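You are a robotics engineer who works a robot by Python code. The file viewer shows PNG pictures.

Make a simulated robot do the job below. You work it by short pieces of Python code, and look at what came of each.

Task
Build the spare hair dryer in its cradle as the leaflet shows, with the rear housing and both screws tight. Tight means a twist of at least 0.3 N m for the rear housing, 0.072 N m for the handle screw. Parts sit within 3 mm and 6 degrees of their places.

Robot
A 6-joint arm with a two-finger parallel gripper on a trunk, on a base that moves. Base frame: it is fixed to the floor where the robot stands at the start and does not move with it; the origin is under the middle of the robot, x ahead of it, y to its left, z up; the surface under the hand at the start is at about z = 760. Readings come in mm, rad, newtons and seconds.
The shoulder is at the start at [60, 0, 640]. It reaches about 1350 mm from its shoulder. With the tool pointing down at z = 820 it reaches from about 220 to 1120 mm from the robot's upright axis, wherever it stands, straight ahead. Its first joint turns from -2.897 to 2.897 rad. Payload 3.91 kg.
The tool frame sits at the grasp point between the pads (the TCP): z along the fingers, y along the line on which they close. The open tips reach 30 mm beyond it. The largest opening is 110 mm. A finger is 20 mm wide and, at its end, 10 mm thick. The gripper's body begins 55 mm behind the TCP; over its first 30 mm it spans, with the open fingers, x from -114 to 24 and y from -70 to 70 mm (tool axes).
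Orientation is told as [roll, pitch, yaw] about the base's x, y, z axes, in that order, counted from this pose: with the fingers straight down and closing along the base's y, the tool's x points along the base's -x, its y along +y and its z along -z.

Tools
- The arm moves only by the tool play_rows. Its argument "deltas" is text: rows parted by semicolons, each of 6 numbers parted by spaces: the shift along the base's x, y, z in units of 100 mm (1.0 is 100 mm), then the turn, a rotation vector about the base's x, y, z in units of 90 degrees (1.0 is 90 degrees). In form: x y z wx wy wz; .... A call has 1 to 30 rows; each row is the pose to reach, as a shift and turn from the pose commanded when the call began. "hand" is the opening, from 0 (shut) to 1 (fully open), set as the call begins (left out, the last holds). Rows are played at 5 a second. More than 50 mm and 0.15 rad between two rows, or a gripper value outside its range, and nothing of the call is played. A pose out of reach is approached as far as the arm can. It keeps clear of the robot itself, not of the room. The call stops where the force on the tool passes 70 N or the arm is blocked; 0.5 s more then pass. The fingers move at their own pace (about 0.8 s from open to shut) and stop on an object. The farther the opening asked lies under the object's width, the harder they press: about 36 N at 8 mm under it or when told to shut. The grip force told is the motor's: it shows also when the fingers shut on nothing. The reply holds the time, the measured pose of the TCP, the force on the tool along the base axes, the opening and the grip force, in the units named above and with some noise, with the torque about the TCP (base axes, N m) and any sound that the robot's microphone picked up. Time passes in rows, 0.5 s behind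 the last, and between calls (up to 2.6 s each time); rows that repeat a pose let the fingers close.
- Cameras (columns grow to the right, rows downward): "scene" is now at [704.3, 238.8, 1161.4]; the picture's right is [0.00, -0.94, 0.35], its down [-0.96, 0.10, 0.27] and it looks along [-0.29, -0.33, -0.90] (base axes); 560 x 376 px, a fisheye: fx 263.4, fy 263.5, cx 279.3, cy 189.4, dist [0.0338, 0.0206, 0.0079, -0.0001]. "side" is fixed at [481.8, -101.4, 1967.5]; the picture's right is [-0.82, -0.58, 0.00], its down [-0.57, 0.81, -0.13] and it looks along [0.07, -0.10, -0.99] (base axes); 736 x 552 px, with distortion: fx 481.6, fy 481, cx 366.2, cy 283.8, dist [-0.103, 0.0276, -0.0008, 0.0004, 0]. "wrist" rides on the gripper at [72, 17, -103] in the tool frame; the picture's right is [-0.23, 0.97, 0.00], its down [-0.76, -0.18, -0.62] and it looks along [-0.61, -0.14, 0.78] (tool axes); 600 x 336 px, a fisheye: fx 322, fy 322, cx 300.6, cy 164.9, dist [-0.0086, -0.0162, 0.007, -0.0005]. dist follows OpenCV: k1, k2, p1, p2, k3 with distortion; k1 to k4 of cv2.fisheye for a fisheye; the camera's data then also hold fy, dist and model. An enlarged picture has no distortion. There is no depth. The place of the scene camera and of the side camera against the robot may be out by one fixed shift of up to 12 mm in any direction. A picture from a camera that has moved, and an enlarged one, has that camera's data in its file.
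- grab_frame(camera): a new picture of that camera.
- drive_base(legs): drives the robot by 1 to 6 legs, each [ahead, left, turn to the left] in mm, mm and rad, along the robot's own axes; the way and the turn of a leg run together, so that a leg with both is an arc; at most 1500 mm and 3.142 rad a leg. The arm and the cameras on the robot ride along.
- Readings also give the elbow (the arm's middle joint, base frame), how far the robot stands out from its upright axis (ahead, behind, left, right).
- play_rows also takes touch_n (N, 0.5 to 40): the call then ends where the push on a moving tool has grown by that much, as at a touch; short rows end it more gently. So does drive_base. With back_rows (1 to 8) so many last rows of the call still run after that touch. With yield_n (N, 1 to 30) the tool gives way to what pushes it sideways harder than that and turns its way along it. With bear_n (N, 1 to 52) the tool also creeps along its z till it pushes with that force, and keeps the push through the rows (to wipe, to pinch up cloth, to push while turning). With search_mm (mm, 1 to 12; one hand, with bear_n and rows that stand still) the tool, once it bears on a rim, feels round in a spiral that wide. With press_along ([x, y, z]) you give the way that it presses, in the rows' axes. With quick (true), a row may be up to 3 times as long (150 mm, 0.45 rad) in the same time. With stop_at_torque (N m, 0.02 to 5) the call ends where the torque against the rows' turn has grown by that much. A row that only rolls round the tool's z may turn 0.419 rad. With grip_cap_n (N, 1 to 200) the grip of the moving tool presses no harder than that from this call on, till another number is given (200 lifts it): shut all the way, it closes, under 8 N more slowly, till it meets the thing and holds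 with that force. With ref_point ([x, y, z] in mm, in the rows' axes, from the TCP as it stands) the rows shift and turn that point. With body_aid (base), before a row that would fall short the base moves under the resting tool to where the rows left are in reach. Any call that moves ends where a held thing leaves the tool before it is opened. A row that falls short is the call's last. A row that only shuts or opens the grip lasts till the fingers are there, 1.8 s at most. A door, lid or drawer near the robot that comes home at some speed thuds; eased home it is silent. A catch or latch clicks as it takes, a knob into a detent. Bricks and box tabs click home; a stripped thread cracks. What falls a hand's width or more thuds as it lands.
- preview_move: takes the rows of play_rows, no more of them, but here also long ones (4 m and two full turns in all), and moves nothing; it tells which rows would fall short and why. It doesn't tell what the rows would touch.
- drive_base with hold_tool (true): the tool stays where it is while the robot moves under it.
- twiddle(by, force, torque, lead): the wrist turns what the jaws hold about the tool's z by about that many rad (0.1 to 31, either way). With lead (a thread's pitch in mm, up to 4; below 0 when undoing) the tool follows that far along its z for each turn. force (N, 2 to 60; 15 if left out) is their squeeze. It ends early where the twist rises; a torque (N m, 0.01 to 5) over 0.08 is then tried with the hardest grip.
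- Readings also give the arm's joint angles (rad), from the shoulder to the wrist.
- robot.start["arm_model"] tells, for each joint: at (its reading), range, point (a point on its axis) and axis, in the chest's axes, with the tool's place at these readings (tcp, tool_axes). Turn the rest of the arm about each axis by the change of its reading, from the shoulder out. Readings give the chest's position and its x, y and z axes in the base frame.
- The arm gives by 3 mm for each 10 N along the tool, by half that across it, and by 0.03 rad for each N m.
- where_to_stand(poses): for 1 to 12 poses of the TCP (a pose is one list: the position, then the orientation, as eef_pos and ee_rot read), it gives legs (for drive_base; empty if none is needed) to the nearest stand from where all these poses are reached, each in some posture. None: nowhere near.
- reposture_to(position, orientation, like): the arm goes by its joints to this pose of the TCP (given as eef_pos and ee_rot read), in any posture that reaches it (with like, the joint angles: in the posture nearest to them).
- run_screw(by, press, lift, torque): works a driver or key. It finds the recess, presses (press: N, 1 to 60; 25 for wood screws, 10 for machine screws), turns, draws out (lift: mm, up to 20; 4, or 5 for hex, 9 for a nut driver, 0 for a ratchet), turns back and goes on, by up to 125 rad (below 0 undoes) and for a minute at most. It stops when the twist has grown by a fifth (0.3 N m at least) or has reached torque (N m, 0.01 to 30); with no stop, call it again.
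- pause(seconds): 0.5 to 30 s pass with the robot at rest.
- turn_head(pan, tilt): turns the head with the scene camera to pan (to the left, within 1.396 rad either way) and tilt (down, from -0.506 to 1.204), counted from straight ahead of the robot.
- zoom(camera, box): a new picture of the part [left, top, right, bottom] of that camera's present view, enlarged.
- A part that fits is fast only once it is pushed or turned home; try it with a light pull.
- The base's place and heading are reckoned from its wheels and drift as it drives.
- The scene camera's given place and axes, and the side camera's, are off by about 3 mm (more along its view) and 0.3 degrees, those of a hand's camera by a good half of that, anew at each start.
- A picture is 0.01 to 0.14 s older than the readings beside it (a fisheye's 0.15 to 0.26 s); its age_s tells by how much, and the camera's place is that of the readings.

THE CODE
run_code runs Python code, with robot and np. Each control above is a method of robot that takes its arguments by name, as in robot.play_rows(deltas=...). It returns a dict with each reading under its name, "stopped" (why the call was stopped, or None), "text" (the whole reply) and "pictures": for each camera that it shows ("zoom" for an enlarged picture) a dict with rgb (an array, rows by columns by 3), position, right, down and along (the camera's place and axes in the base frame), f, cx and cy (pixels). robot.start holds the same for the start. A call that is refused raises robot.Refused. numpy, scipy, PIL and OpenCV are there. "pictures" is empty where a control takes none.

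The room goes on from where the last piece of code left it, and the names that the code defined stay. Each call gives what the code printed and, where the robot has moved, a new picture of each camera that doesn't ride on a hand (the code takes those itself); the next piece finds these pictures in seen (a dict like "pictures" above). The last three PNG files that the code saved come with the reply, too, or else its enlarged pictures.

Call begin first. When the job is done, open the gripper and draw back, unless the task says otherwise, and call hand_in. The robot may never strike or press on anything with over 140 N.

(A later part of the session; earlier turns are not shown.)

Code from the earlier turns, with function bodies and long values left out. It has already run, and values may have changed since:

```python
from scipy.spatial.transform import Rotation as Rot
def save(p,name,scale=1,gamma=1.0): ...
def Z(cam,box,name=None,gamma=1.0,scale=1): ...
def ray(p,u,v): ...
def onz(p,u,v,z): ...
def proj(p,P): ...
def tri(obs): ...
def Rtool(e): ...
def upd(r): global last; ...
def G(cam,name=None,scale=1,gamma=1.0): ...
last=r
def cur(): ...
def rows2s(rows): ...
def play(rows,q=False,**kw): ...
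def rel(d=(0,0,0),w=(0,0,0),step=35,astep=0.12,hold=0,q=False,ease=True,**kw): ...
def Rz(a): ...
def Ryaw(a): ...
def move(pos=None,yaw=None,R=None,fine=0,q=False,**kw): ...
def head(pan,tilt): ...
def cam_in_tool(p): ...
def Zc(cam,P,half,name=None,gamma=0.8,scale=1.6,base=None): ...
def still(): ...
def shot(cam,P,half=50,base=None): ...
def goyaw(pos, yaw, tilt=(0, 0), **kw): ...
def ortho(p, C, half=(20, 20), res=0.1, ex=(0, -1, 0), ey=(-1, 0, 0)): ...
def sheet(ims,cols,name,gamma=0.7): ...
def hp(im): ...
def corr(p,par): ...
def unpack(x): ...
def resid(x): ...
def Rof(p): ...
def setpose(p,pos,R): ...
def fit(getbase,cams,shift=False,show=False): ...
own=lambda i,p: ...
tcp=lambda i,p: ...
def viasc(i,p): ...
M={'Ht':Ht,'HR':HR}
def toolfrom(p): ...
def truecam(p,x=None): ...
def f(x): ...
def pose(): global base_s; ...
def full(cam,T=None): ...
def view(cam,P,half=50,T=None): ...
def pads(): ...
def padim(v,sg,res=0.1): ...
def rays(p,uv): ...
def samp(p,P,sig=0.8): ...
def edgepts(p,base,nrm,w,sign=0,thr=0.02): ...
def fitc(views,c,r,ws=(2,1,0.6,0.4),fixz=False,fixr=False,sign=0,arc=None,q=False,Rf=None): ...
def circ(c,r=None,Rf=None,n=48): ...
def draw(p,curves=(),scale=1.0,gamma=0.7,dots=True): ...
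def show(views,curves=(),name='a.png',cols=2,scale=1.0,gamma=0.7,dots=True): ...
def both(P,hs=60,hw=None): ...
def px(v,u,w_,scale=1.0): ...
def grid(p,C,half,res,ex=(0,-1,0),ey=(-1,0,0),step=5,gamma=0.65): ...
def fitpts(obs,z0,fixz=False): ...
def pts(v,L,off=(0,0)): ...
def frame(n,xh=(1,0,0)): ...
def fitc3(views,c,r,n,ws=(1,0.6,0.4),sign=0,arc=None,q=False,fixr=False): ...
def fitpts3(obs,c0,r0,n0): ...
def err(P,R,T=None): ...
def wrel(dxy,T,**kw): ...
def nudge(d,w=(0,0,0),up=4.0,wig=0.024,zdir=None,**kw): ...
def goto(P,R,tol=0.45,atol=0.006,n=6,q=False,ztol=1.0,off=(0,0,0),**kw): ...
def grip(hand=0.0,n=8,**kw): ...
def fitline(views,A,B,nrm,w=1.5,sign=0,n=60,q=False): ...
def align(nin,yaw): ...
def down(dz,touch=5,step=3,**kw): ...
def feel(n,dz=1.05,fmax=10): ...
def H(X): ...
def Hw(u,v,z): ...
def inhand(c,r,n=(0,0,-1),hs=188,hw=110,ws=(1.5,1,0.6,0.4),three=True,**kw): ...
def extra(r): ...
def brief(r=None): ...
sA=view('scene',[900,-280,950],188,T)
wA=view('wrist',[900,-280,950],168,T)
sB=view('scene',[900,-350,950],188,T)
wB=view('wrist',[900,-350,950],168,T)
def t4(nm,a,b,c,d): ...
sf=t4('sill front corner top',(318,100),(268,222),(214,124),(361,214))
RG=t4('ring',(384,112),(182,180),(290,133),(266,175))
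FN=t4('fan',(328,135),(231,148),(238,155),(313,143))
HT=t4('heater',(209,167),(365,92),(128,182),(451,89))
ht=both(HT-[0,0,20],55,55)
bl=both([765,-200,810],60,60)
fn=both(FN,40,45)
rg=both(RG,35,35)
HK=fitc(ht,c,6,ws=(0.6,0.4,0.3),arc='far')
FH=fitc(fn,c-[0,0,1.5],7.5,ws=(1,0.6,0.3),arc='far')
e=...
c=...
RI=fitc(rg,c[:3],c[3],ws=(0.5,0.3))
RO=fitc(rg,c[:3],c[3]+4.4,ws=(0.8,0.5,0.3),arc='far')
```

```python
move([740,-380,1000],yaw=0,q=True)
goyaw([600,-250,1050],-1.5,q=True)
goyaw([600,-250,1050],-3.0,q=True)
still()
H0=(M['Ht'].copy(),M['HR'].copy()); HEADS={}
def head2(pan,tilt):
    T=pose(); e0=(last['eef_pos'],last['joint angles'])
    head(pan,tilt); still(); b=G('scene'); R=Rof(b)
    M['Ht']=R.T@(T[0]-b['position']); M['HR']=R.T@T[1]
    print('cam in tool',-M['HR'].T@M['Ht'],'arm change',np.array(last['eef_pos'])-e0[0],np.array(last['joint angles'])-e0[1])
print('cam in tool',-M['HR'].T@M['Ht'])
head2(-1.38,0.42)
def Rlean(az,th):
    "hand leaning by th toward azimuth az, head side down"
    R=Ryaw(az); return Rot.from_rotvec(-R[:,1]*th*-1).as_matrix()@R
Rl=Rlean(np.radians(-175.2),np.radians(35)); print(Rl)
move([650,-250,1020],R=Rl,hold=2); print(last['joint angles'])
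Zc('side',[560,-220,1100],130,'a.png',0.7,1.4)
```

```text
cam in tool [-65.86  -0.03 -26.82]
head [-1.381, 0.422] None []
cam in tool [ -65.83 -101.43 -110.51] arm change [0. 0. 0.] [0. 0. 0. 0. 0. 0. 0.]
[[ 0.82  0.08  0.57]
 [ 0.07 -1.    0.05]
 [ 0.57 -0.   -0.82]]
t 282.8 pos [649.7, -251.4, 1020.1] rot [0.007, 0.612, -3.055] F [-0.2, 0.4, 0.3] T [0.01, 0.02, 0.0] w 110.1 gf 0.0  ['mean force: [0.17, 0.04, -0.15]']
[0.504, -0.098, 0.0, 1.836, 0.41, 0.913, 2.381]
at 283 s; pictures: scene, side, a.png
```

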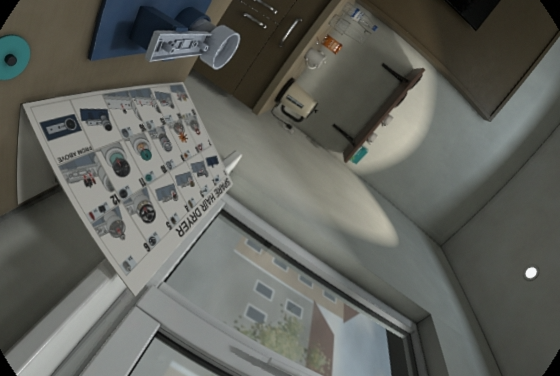

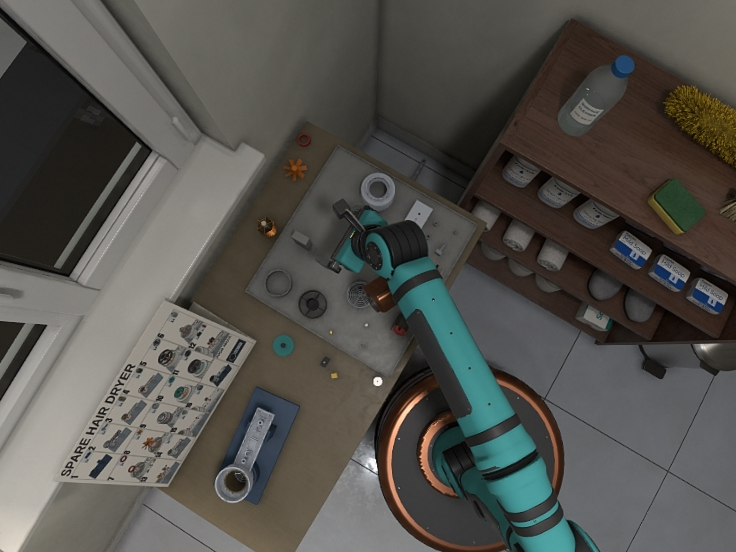

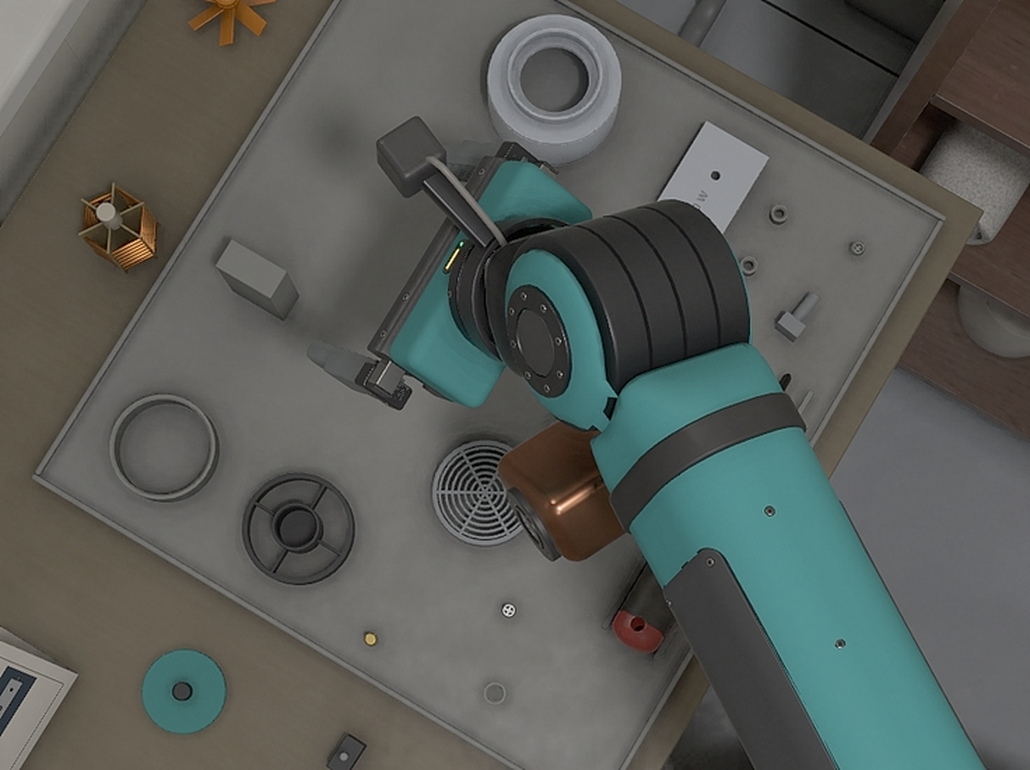

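```python
LC=np.array([-10,0,29.4])
RGc=np.array([928.0,-446.4,768.4])
fw=np.array([np.cos(np.radians(4.8)),np.sin(np.radians(4.8)),0])
move(np.array([850,-450,900])-Rl@LC,R=Rl,hand=0.45,step=25,q=True)
move(RGc-fw*2+[0,0,35]-Rl@LC,R=Rl,step=6,touch_n=4,ease=False,hold=1)
T=pose(); v=view('wrist',RGc,70,T)
c=fitc([v],RGc,12.33,ws=(2,1,0.5),fixz=True,fixr=True)
print(T[0]+T[1]@LC)
show([v,full('wrist',T)],[circ(c)])
```

```text
t 291.5 pos [917.3, -445.8, 832.0] rot [-0.001, 0.612, -3.063] F [0.0, -0.2, 0.0] T [0.03, 0.02, -0.03] w 49.5 gf 0.2  []
circle [ 927.05 -446.79  768.4    12.33] n 120 inl 0.96 med 0.034
[ 925.23 -445.32  801.49]
at 292 s; pictures: scene, side, a.png
```

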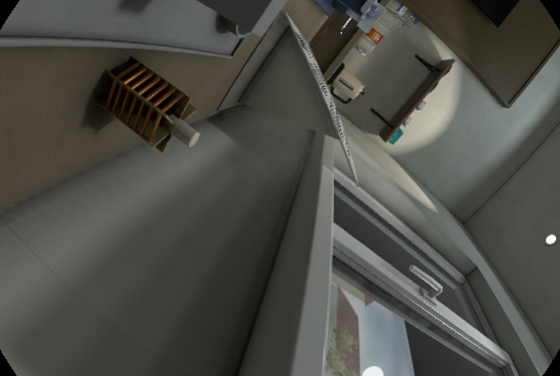

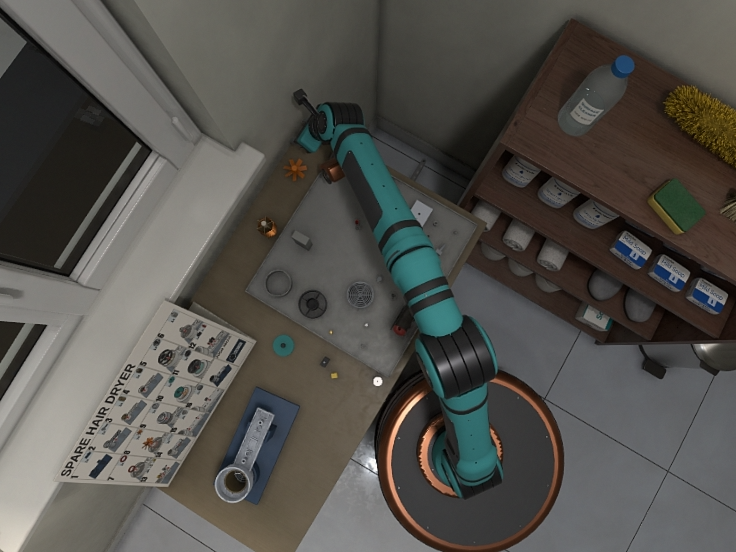

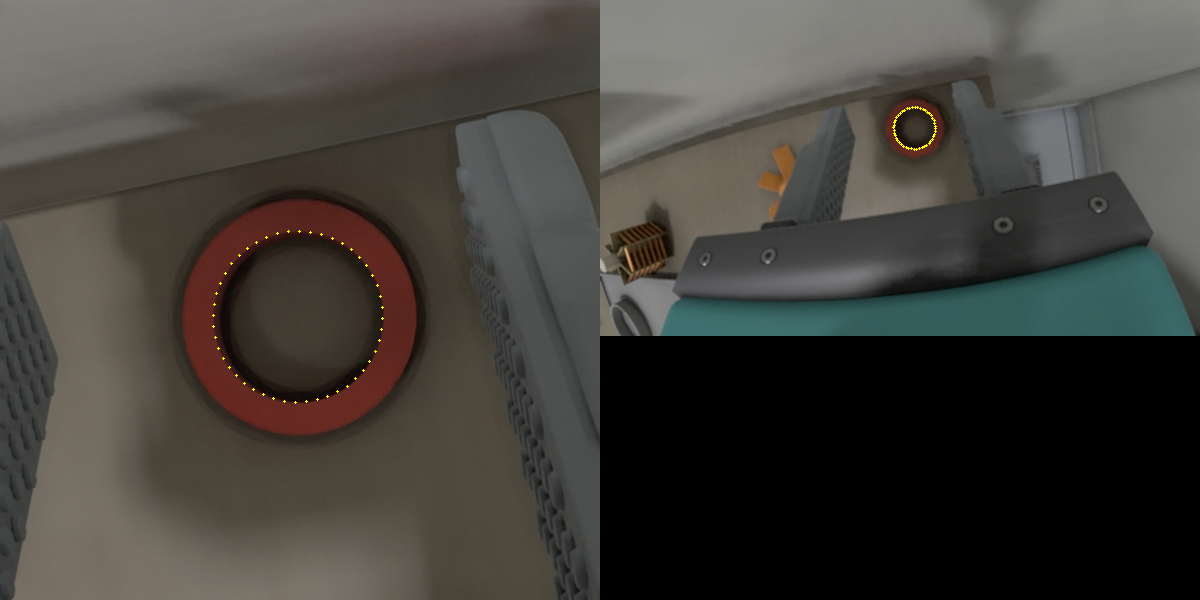

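```python
RGc=np.r_[c[:2],768.4]
goto(RGc-fw*1.5+[0,0,8],Rl,off=LC,tol=0.7,atol=0.008,ztol=1.5)
down(20,2.5,step=1.5)
T=pose();print('corner',T[0]+T[1]@LC)
rel([0,0,1.6],hold=3)
T=pose();print('corner',T[0]+T[1]@LC)
```

```text
goto 1 err [-0.76  0.35  0.67] [-1.4  1.1 -3.3] F [0.4, 0.2, -0.1]
t 296.5 pos [916.4, -448.8, 789.9] rot [-0.001, 0.614, -3.057] F [0.3, 0.1, -1.0] T [0.03, 0.0, 0.0] w 49.7 gf 0.0 STOP stopped in row 14: the force on the tool changed by as much as was ask []
corner [ 925.8  -447.23  760.27]
t 297.4 pos [917.6, -447.1, 792.5] rot [-0.001, 0.614, -3.057] F [0.0, 0.1, 0.3] T [0.02, 0.04, 0.02] w 49.2 gf 0.1  ['mean force: [-0.04, 0.1, 0.24]']
corner [ 925.94 -447.27  762.56]
at 297 s; pictures: scene, side
```

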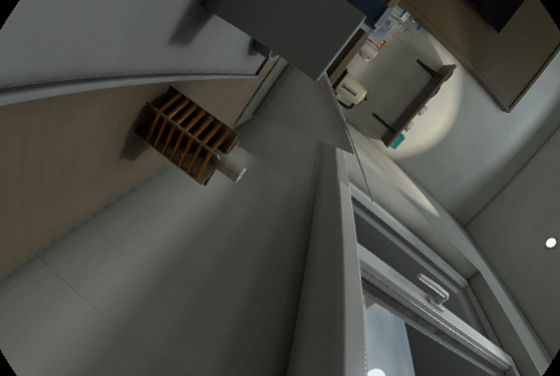

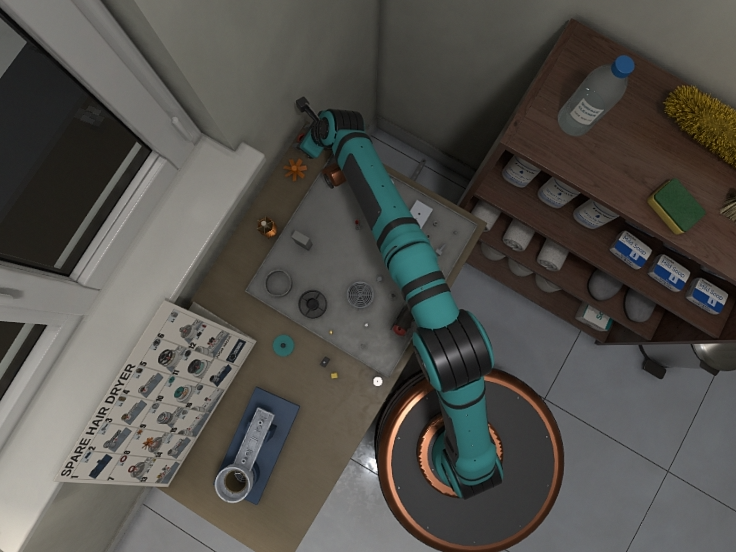

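```python
grip(0.0,8,grip_cap_n=15)
rel([-3,0,12],step=4,hold=2)
T=pose(); v=view('wrist',RGc+[-3,0,12],70,T)
c,Rf=fitc3([v],RGc+[-3,0,12],12.33,[0,0,1],ws=(2,1,0.5),fixr=True)
print(T[0]+T[1]@LC)
show([v],[circ(c,None,Rf)])
```

```text
t 300.2 pos [917.9, -446.8, 792.3] rot [-0.002, 0.607, -3.057] F [0.8, -0.3, 0.3] T [0.0, 0.01, 0.03] w 32.4 gf 13.8  ['mean force: [-0.02, 0.07, 0.09]']
t 301.9 pos [913.8, -448.1, 805.7] rot [-0.003, 0.607, -3.057] F [0.0, 0.2, -0.2] T [-0.01, -0.01, 0.0] w 32.4 gf 13.4  ['mean force: [0.11, 0.02, 0.05]']
circle3 [ 923.73 -447.15  781.25] 12.33 n [-0.0076, -0.0173, 0.9998] tilt deg 1.08 121 inl 0.98
[ 922.89 -447.17  774.79]
at 302 s; pictures: scene, side, a.png
```

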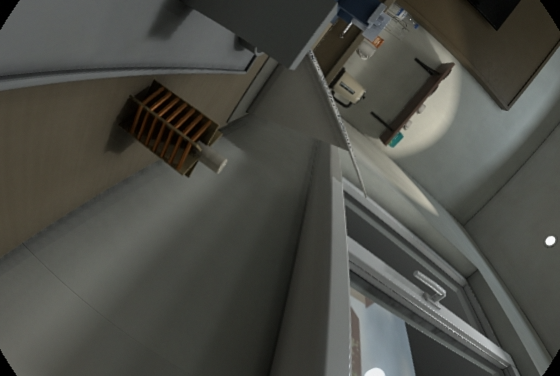

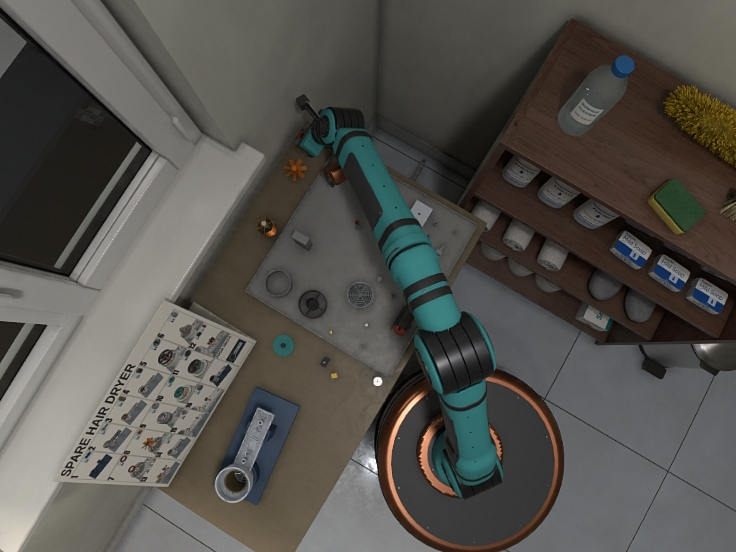

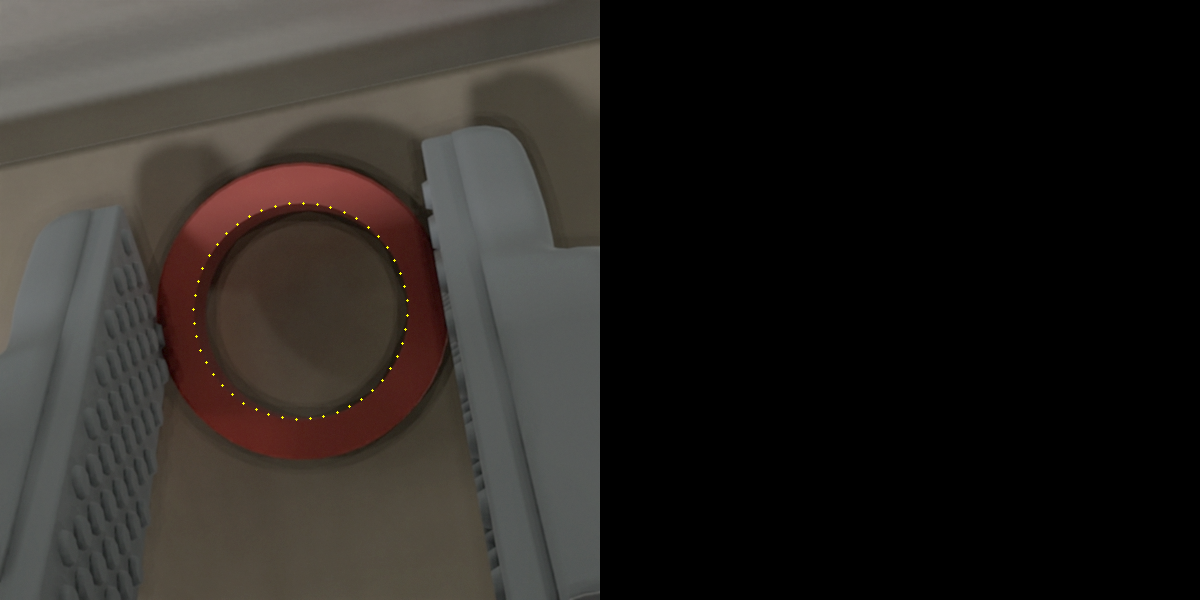

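```python
def lean_to(P,R=None,**kw):
    R=Rl if R is None else R; kw.setdefault('q',True); kw.setdefault('step',20); return move(np.array(P,float)-R@LC,R=R,**kw)
lean_to([900,-448,860]); lean_to([800,-420,880]); lean_to([705,-272,870]); lean_to([705,-272,785],step=10,hold=1)
down(26,2.5,step=1.5)
T=pose();print('corner',T[0]+T[1]@LC)
rel([0,0,0.5],q=True)
grip(0.42,5)
rel([0,0,30],step=8,q=True,hold=1)
T=pose(); v=view('wrist',[706,-272,773],60,T)
RS=fitc([v],[706,-272,773],12.33,ws=(3,1.5,0.5),fixr=True)
lean_to([705,-272,880]); lean_to([800,-370,880]); lean_to(np.r_[FH[:2],860]-fw*2,hand=0.28); lean_to(np.r_[FH[:2],805]-fw*2,step=6,touch_n=4,ease=False,hold=1)
T=pose(); v2=view('wrist',FH[:3],70,T); c=fitc([v2],FH[:3],FH[3],ws=(2,1,0.5),fixz=True,fixr=True)
show([v,v2],[circ(RS),circ(c)])
```

```text
t 314.2 pos [695.2, -272.3, 798.5] rot [-0.004, 0.612, -3.057] F [0.7, 0.2, 2.3] T [0.06, -0.01, 0.01] w 32.4 gf 13.8 STOP stopped in row 14: the force on the tool changed by as much as was ask []
corner [ 704.33 -271.21  767.74]
t 315.9 pos [695.0, -272.6, 797.8] rot [0.0, 0.616, -3.056] F [-1.0, 0.0, 0.0] T [0.01, 0.01, 0.0] w 46.7 gf 0.1  ['mean force: [-0.1, 0.11, 0.0]']
circle [ 705.29 -271.02  774.09   12.33] n 120 inl 1.0 med 0.028
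circle [ 896.61 -368.08  778.59    7.9 ] n 120 inl 0.73 med 0.076
at 326 s; pictures: scene, side, a.png
```

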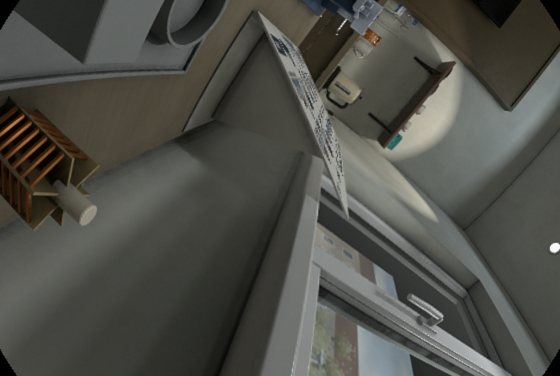

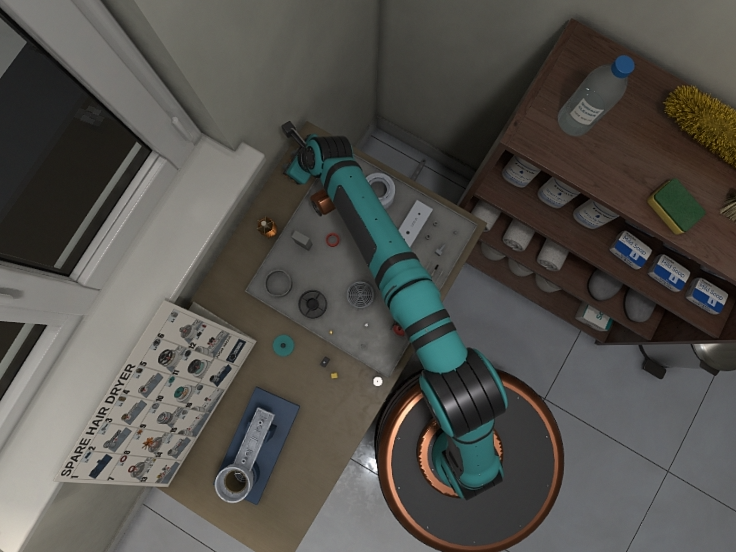

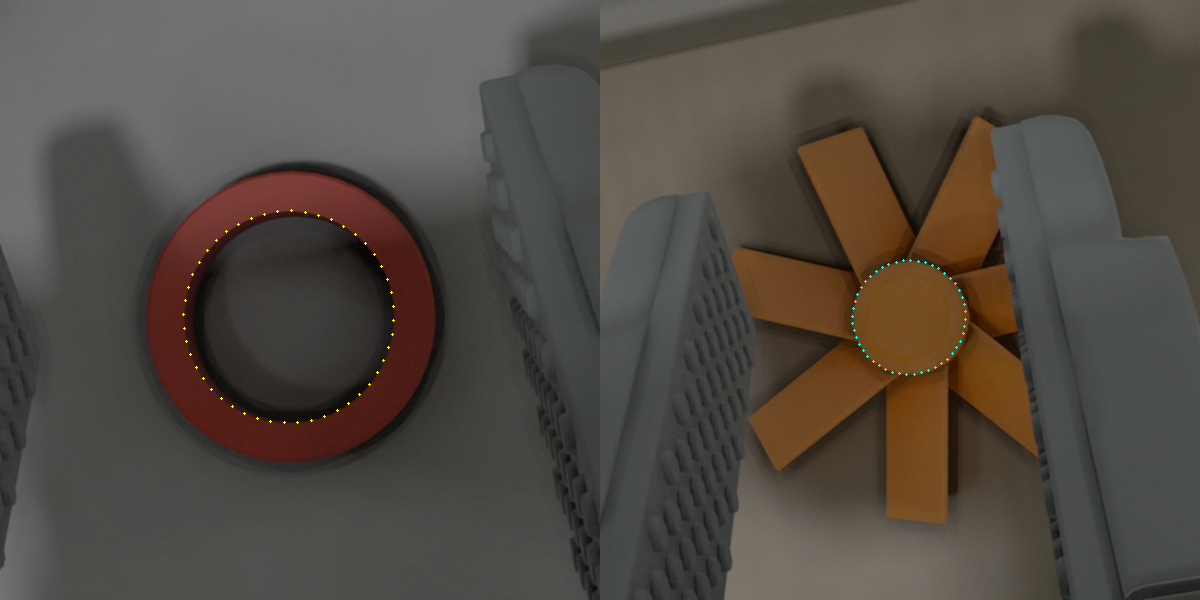

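```python
FHc=np.r_[c[:2],0]
goto(FHc-fw*1.5+[0,0,786],Rl,off=LC,tol=0.7,atol=0.008,ztol=1.5,n=3)
T=pose(); z=(T[0]+T[1]@LC)[2]
down(z-771.0,2.5,step=1.5,hold=2)
T=pose();print('corner',T[0]+T[1]@LC)
grip(0.0,8,grip_cap_n=15)
rel([-3,0,12],step=4,hold=2)
T=pose(); P_=FHc+[-3,0,790.6]; v=view('wrist',P_,90,T)
c=fitc([v],P_,7.9,ws=(2,1,0.5),fixr=True)
print(T[0]+T[1]@LC)
show([v],[circ(c)],cols=1)
```

```text
goto 2 err [-0.17 -0.58  0.29] [-0.3  2.4 -2.8] F [0.0, 0.4, -0.3]
t 330.8 pos [885.9, -368.7, 800.4] rot [0.0, 0.613, -3.053] F [-0.6, -0.2, 0.4] T [0.02, -0.01, 0.02] w 30.1 gf 0.0  ['mean force: [-0.1, 0.1, -0.21]']
corner [ 894.91 -367.76  770.88]
t 333.4 pos [886.9, -368.7, 801.8] rot [-0.004, 0.612, -3.057] F [-0.1, -1.7, 2.6] T [-0.03, -0.04, -0.04] w 15.0 gf 13.5  ['mean force: [0.16, -0.27, 1.25]']
t 335.3 pos [883.6, -369.8, 814.5] rot [-0.004, 0.612, -3.057] F [0.3, -0.2, -0.4] T [0.02, -0.01, 0.0] w 15.0 gf 13.7  ['mean force: [-0.3, 0.31, -0.24]']
circle [ 893.76 -367.94  792.07    7.9 ] n 116 inl 0.63 med 0.099
[ 891.78 -367.94  784.05]
at 335 s; pictures: scene, side, a.png
```

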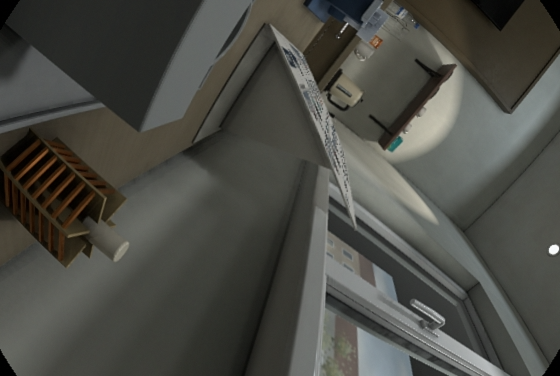

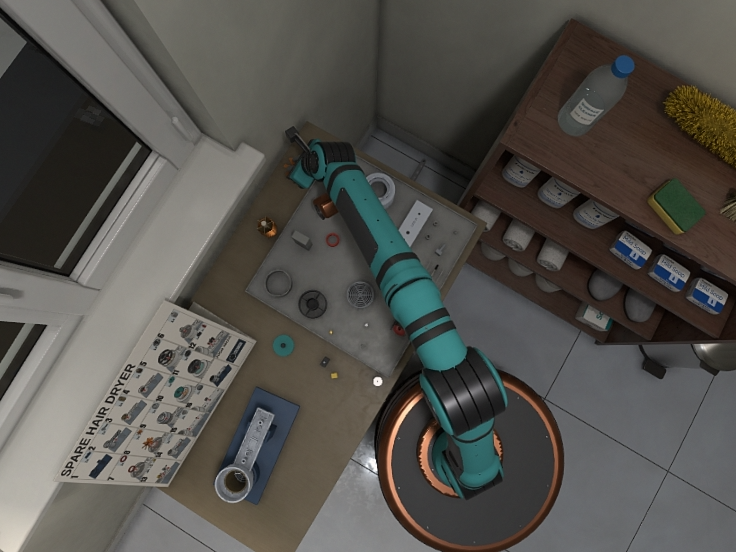

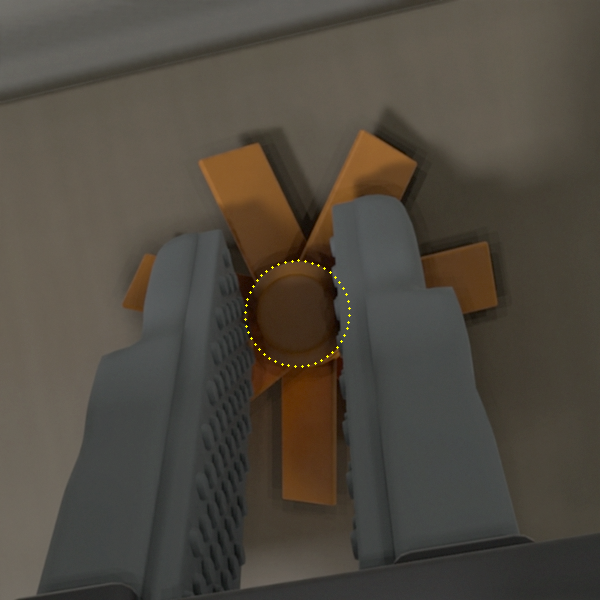

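```python
lean_to([870,-370,850]); lean_to([790,-350,880]); lean_to([638,-262,875]); lean_to([638,-262,795],step=10,hold=1)
down(26,2.5,step=1.5)
T=pose();print('corner',T[0]+T[1]@LC)
rel([0,0,0.8],q=True)
grip(0.26,5)
rel([0,0,30],step=8,q=True,hold=1)
T=pose(); v=view('wrist',[640,-262,784],80,T)
FS=fitc([v],[640,-262,784.3],7.9,ws=(3,1.5,0.5),fixr=True,fixz=True)
lean_to([638,-262,900])
Rl2=Rlean(np.radians(-172),np.radians(40))
print(robot.preview_move(deltas=rows2s([np.r_[np.array([853,-198,830])-Rl2@LC-cur()[0],Rot.from_matrix(Rl2@cur()[1].T).as_rotvec()]]))['text'])
lean_to([780,-208,885],R=Rl2,hand=0.28); lean_to([815,-204,850],R=Rl2,step=8,hold=1,q=False); print(last['joint angles'])
T=pose(); v2=view('wrist',HK[:3],90,T); 
print('wrist cam',T[0]+T[1]@[92,17,-90],T[0]+T[1]@[92,17,-130])
show([v,v2],[circ(FS),circ(HK)])
```

```text
t 347.4 pos [627.6, -261.0, 808.0] rot [-0.002, 0.615, -3.058] F [0.7, -0.6, 1.1] T [0.01, -0.02, -0.02] w 15.0 gf 13.0 STOP stopped in row 13: the force on the tool changed by as much as was ask []
corner [ 637.46 -259.84  777.52]
t 350.0 pos [627.5, -260.9, 808.1] rot [0.005, 0.609, -3.053] F [-0.3, 0.0, -0.2] T [-0.02, 0.02, 0.04] w 29.2 gf 0.0  ['mean force: [0.02, -0.08, -0.01]']
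circle [ 640.43 -260.3   784.3     8.04] n 120 inl 0.7 med 0.078
every row is in reach
t 358.1 pos [805.6, -207.3, 878.3] rot [0.003, 0.696, -2.999] F [0.4, 0.2, -0.8] T [-0.03, 0.02, 0.0] w 31.1 gf 0.0  []
[0.351, 0.147, 0.0, 1.843, 0.574, 0.59, 2.255]
wrist cam [ 820.55 -221.73 1006.14] [ 795.15 -225.3  1036.83]
at 358 s; pictures: scene, side, a.png
```

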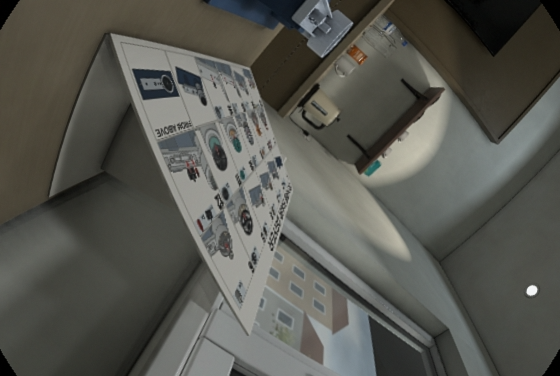

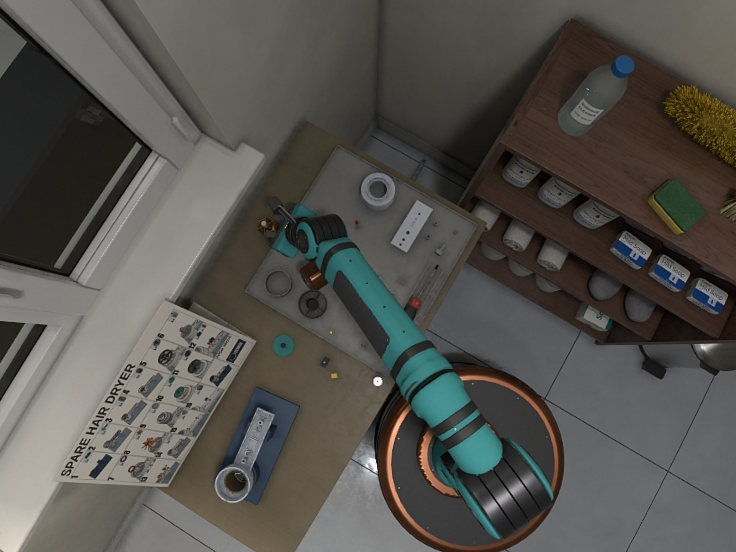

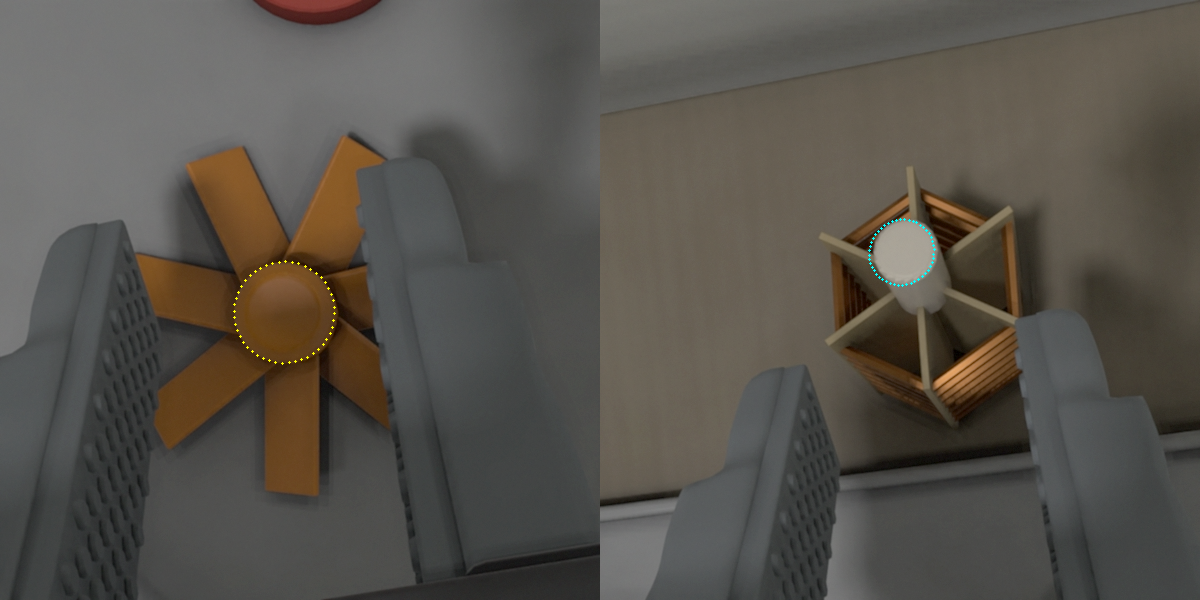

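```python
c=fitc([v2],HK[:3],6,ws=(1.5,0.8,0.4),fixz=True,fixr=True); HKc=np.r_[c[:2],0]
lean_to(HKc-fw*1.5+[0,0,842],R=Rl2,step=5,touch_n=3,ease=False,q=False)
goto(HKc-fw*1.5+[0,0,838],Rl2,off=LC,tol=0.7,atol=0.008,ztol=1.5,n=3)
T=pose(); z=(T[0]+T[1]@LC)[2]
down(z-820.0,2.5,step=1.5,hold=2)
T=pose();print('corner',T[0]+T[1]@LC)
grip(0.0,8,grip_cap_n=18)
rel([-3,0,14],step=4,hold=2)
T=pose(); P_=HKc+[-3,0,846.8]; v=view('wrist',P_,90,T)
print(T[0]+T[1]@LC)
show([v],[circ(P_,6),circ(P_-[0,0,16],22.4)],cols=1)
```

```text
circle [ 855.38 -198.96  832.82    6.  ] n 119 inl 0.92 med 0.059
t 360.2 pos [841.5, -199.8, 871.1] rot [-0.005, 0.705, -3.003] F [-0.4, 0.4, -0.8] T [0.03, 0.0, 0.01] w 31.1 gf 0.1  []
  goto 1 err [ 0.12 -0.34 -0.71] [ 0.8 -3.8 -2.6] F [-0.2, 0.0, 0.7]
t 364.0 pos [842.6, -201.2, 848.4] rot [0.003, 0.694, -2.999] F [-0.2, 0.0, 0.1] T [-0.01, 0.0, 0.04] w 31.1 gf 0.0  ['mean force: [0.2, -0.11, -0.07]']
corner [ 853.88 -199.42  819.22]
t 366.6 pos [842.6, -201.7, 848.2] rot [-0.005, 0.692, -3.002] F [0.3, 0.7, 1.1] T [-0.01, 0.0, 0.01] w 10.6 gf 16.8  ['mean force: [0.2, 0.18, 0.49]']
t 368.3 pos [839.6, -201.7, 862.1] rot [-0.005, 0.692, -3.0] F [0.7, 0.4, -0.1] T [0.0, -0.01, 0.0] w 10.6 gf 16.6  ['mean force: [-0.19, 0.26, -0.5]']
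[ 850.89 -198.99  832.98]
at 368 s; pictures: scene, side, a.png
```

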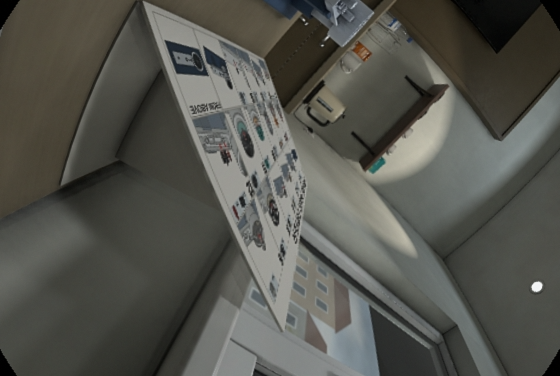

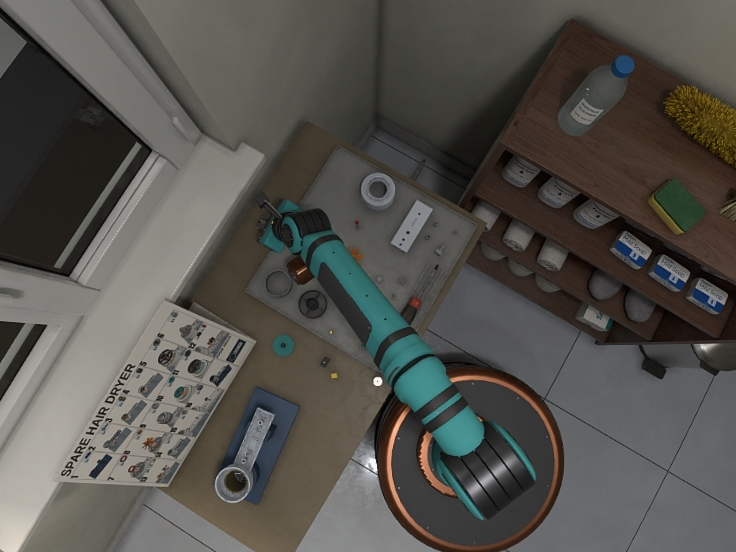

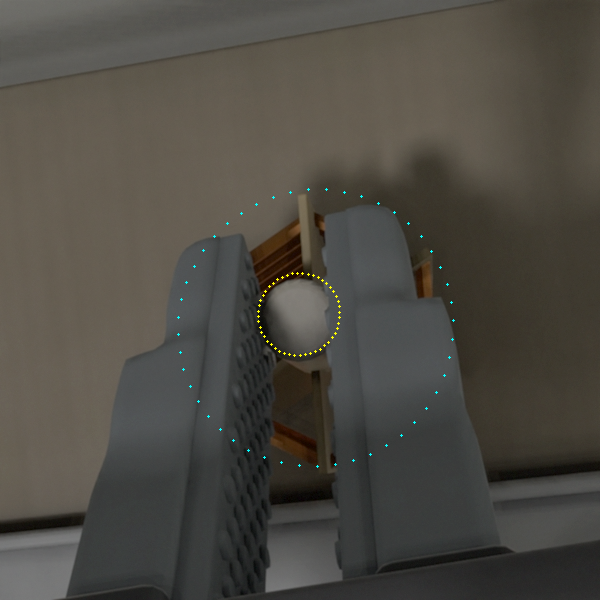

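```python
lean_to([838,-198,880],R=Rl2,step=10); lean_to([825,-195,920],R=Rl2,step=12); lean_to([700,-178,920],R=Rl2,step=15); lean_to([700,-178,842],R=Rl2,step=10,hold=1)
down(26,2.5,step=1.2)
T=pose();print('corner',T[0]+T[1]@LC)
rel([0,0,0.8],q=True)
grip(0.26,5)
rel([0,0,35],step=8,q=True,hold=1)
T=pose(); v=view('wrist',[702,-178,838],80,T)
HS=fitc([v],[701.5,-178,838.5],6,ws=(3,1.5,0.5),fixr=True,fixz=True)
show([v],[circ(HS)],cols=1)
lean_to([680,-178,950],R=Rl2)
goyaw([640,-178,1000],-2.6,q=True)
goyaw([640,-178,1000],-1.0,q=True)
still()
head2(0,0.42)
print('vs before',M['Ht']-H0[0],Rot.from_matrix(M['HR'].T@H0[1]).as_rotvec()*1000)
```

```text
t 380.3 pos [688.8, -177.8, 854.1] rot [0.008, 0.698, -2.996] F [0.4, -0.8, 0.7] T [0.01, -0.02, -0.01] w 10.6 gf 17.2 STOP stopped in row 15: the force on the tool changed by as much as was ask []
corner [ 699.07 -177.52  824.97]
t 382.1 pos [688.4, -180.4, 854.3] rot [0.007, 0.696, -2.997] F [-0.5, -0.2, 0.6] T [-0.01, -0.01, 0.0] w 28.8 gf 0.0  ['mean force: [-0.05, -0.07, 0.08]']
circle [ 699.99 -176.62  838.5     6.  ] n 119 inl 0.66 med 0.074
head [-0.002, 0.422] None []
cam in tool [-65.83  -0.12 -26.79] arm change [0. 0. 0.] [0. 0. 0. 0. 0. 0. 0.]
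vs before [-0.12 -0.01 -0.04] [1.53 0.05 0.09]
at 394 s; pictures: scene, side, a.png
```

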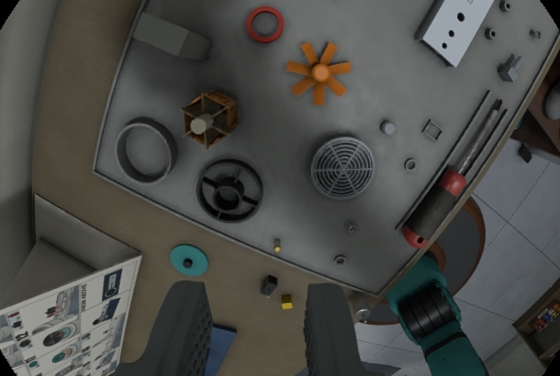

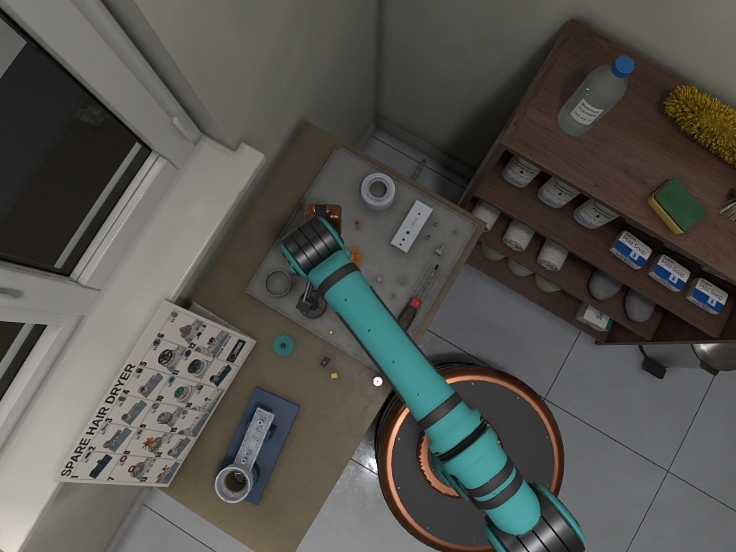

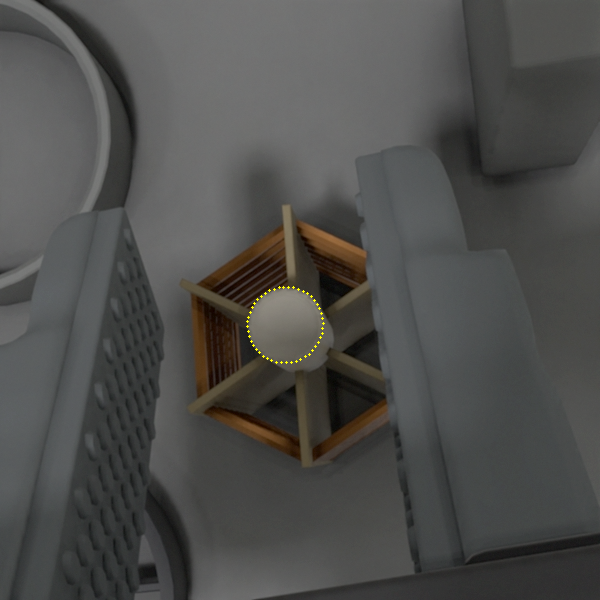

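```python
goyaw([640,150,1050],0,q=True)
# lean the hand so that the head camera faces the leaflet
Rv=Rot.from_euler('y',-1.15).as_matrix()@Ryaw(0)
move([600,150,1080],R=Rv,hold=2)
TL=np.array([823.,471,1030]);TR=np.array([865.,55,1025]);BL=np.array([672.,452,765]);BR=np.array([712.,45,765])
def leaf(col,row): 
    a=0.04+0.92*(col+.5)/6; b=0.13+0.85*(row+.6)/3
    return (TL*(1-a)+TR*a)*(1-b)+(BL*(1-a)+BR*a)*b
T=pose()
vs=[view('scene',leaf(*cr),40,T) for cr in ((3,0),(4,0),(5,0),(1,1),(4,1),(5,2))]
show(vs,cols=3,scale=0.85,gamma=0.6)
```

```text
t 400.6 pos [599.7, 150.2, 1081.3] rot [0.001, -1.15, 0.005] F [0.0, 0.6, 0.4] T [0.01, 0.02, -0.04] w 28.8 gf 0.0  ['mean force: [0.2, -0.01, 0.1]']
at 401 s; pictures: scene, side, a.png
```

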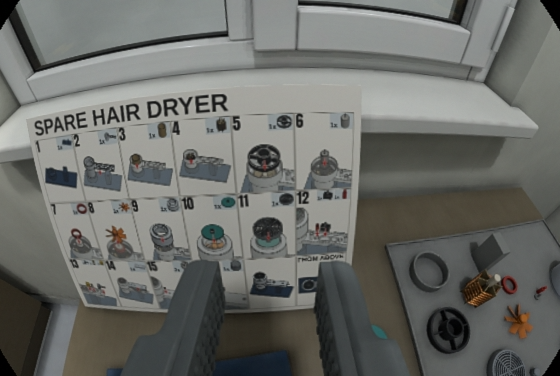

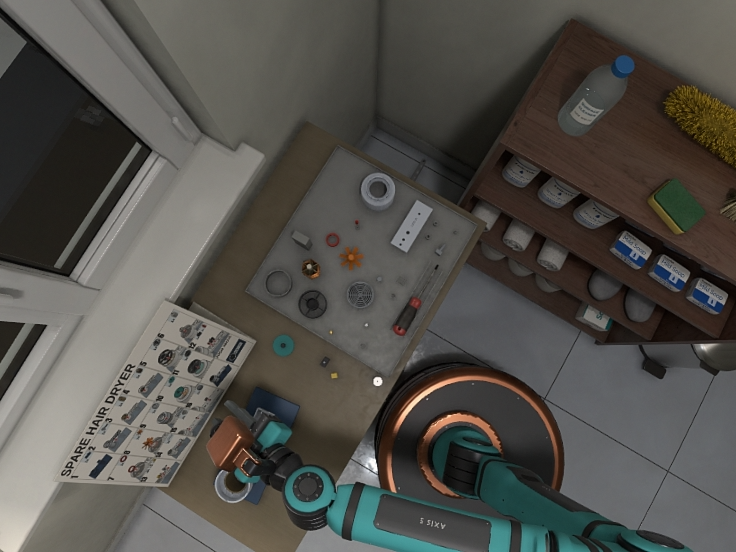

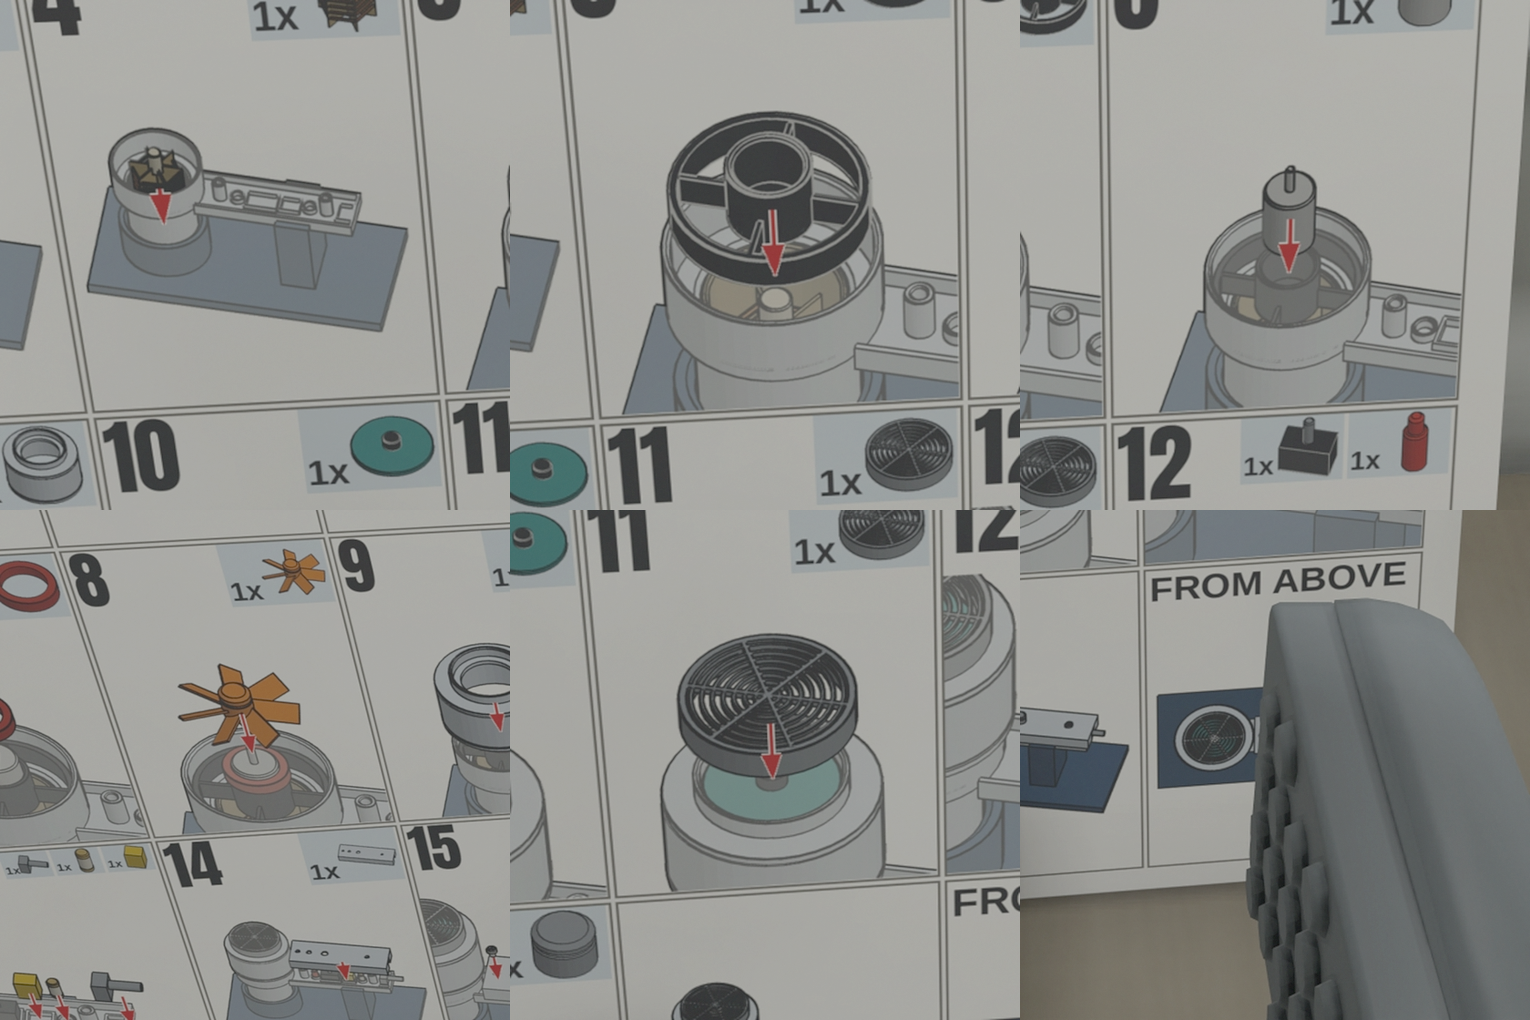

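```python
move([600,100,1080],yaw=0,q=True)
move([690,-177,920],yaw=0,hand=0.24,hold=2)
vs=both([700,-176.6,830],75,55)
HS=fitc(vs,[700,-176.6,838.5],6,ws=(1.5,0.8,0.4),arc='far')
def spokes(v,C,r1,r2,nf,Rf=None):
    a=np.radians(np.arange(0,360,0.5)); rr=np.linspace(r1,r2,12); Rf=np.eye(3) if Rf is None else Rf
    P=np.array(C[:3])+(rr[None,:,None]*np.c_[np.cos(a),np.sin(a),0*a][:,None,:])@Rf.T
    I,ok,uv=samp(v,P); return a,I,ok
save(np.hstack([grid(v,[HS[0],HS[1],822.5],(28,28),0.1) for v in vs]),'a.png')
```

```text
t 406.8 pos [689.4, -174.7, 920.1] rot [-0.003, -0.002, -0.003] F [-0.8, 0.0, -0.2] T [0.01, 0.04, -0.02] w 26.5 gf 0.1  ['mean force: [0.11, -0.31, -0.08]']
circle [ 700.01 -176.78  839.64    6.01] n 128 inl 0.99 med 0.049
at 407 s; pictures: scene, side, a.png
```

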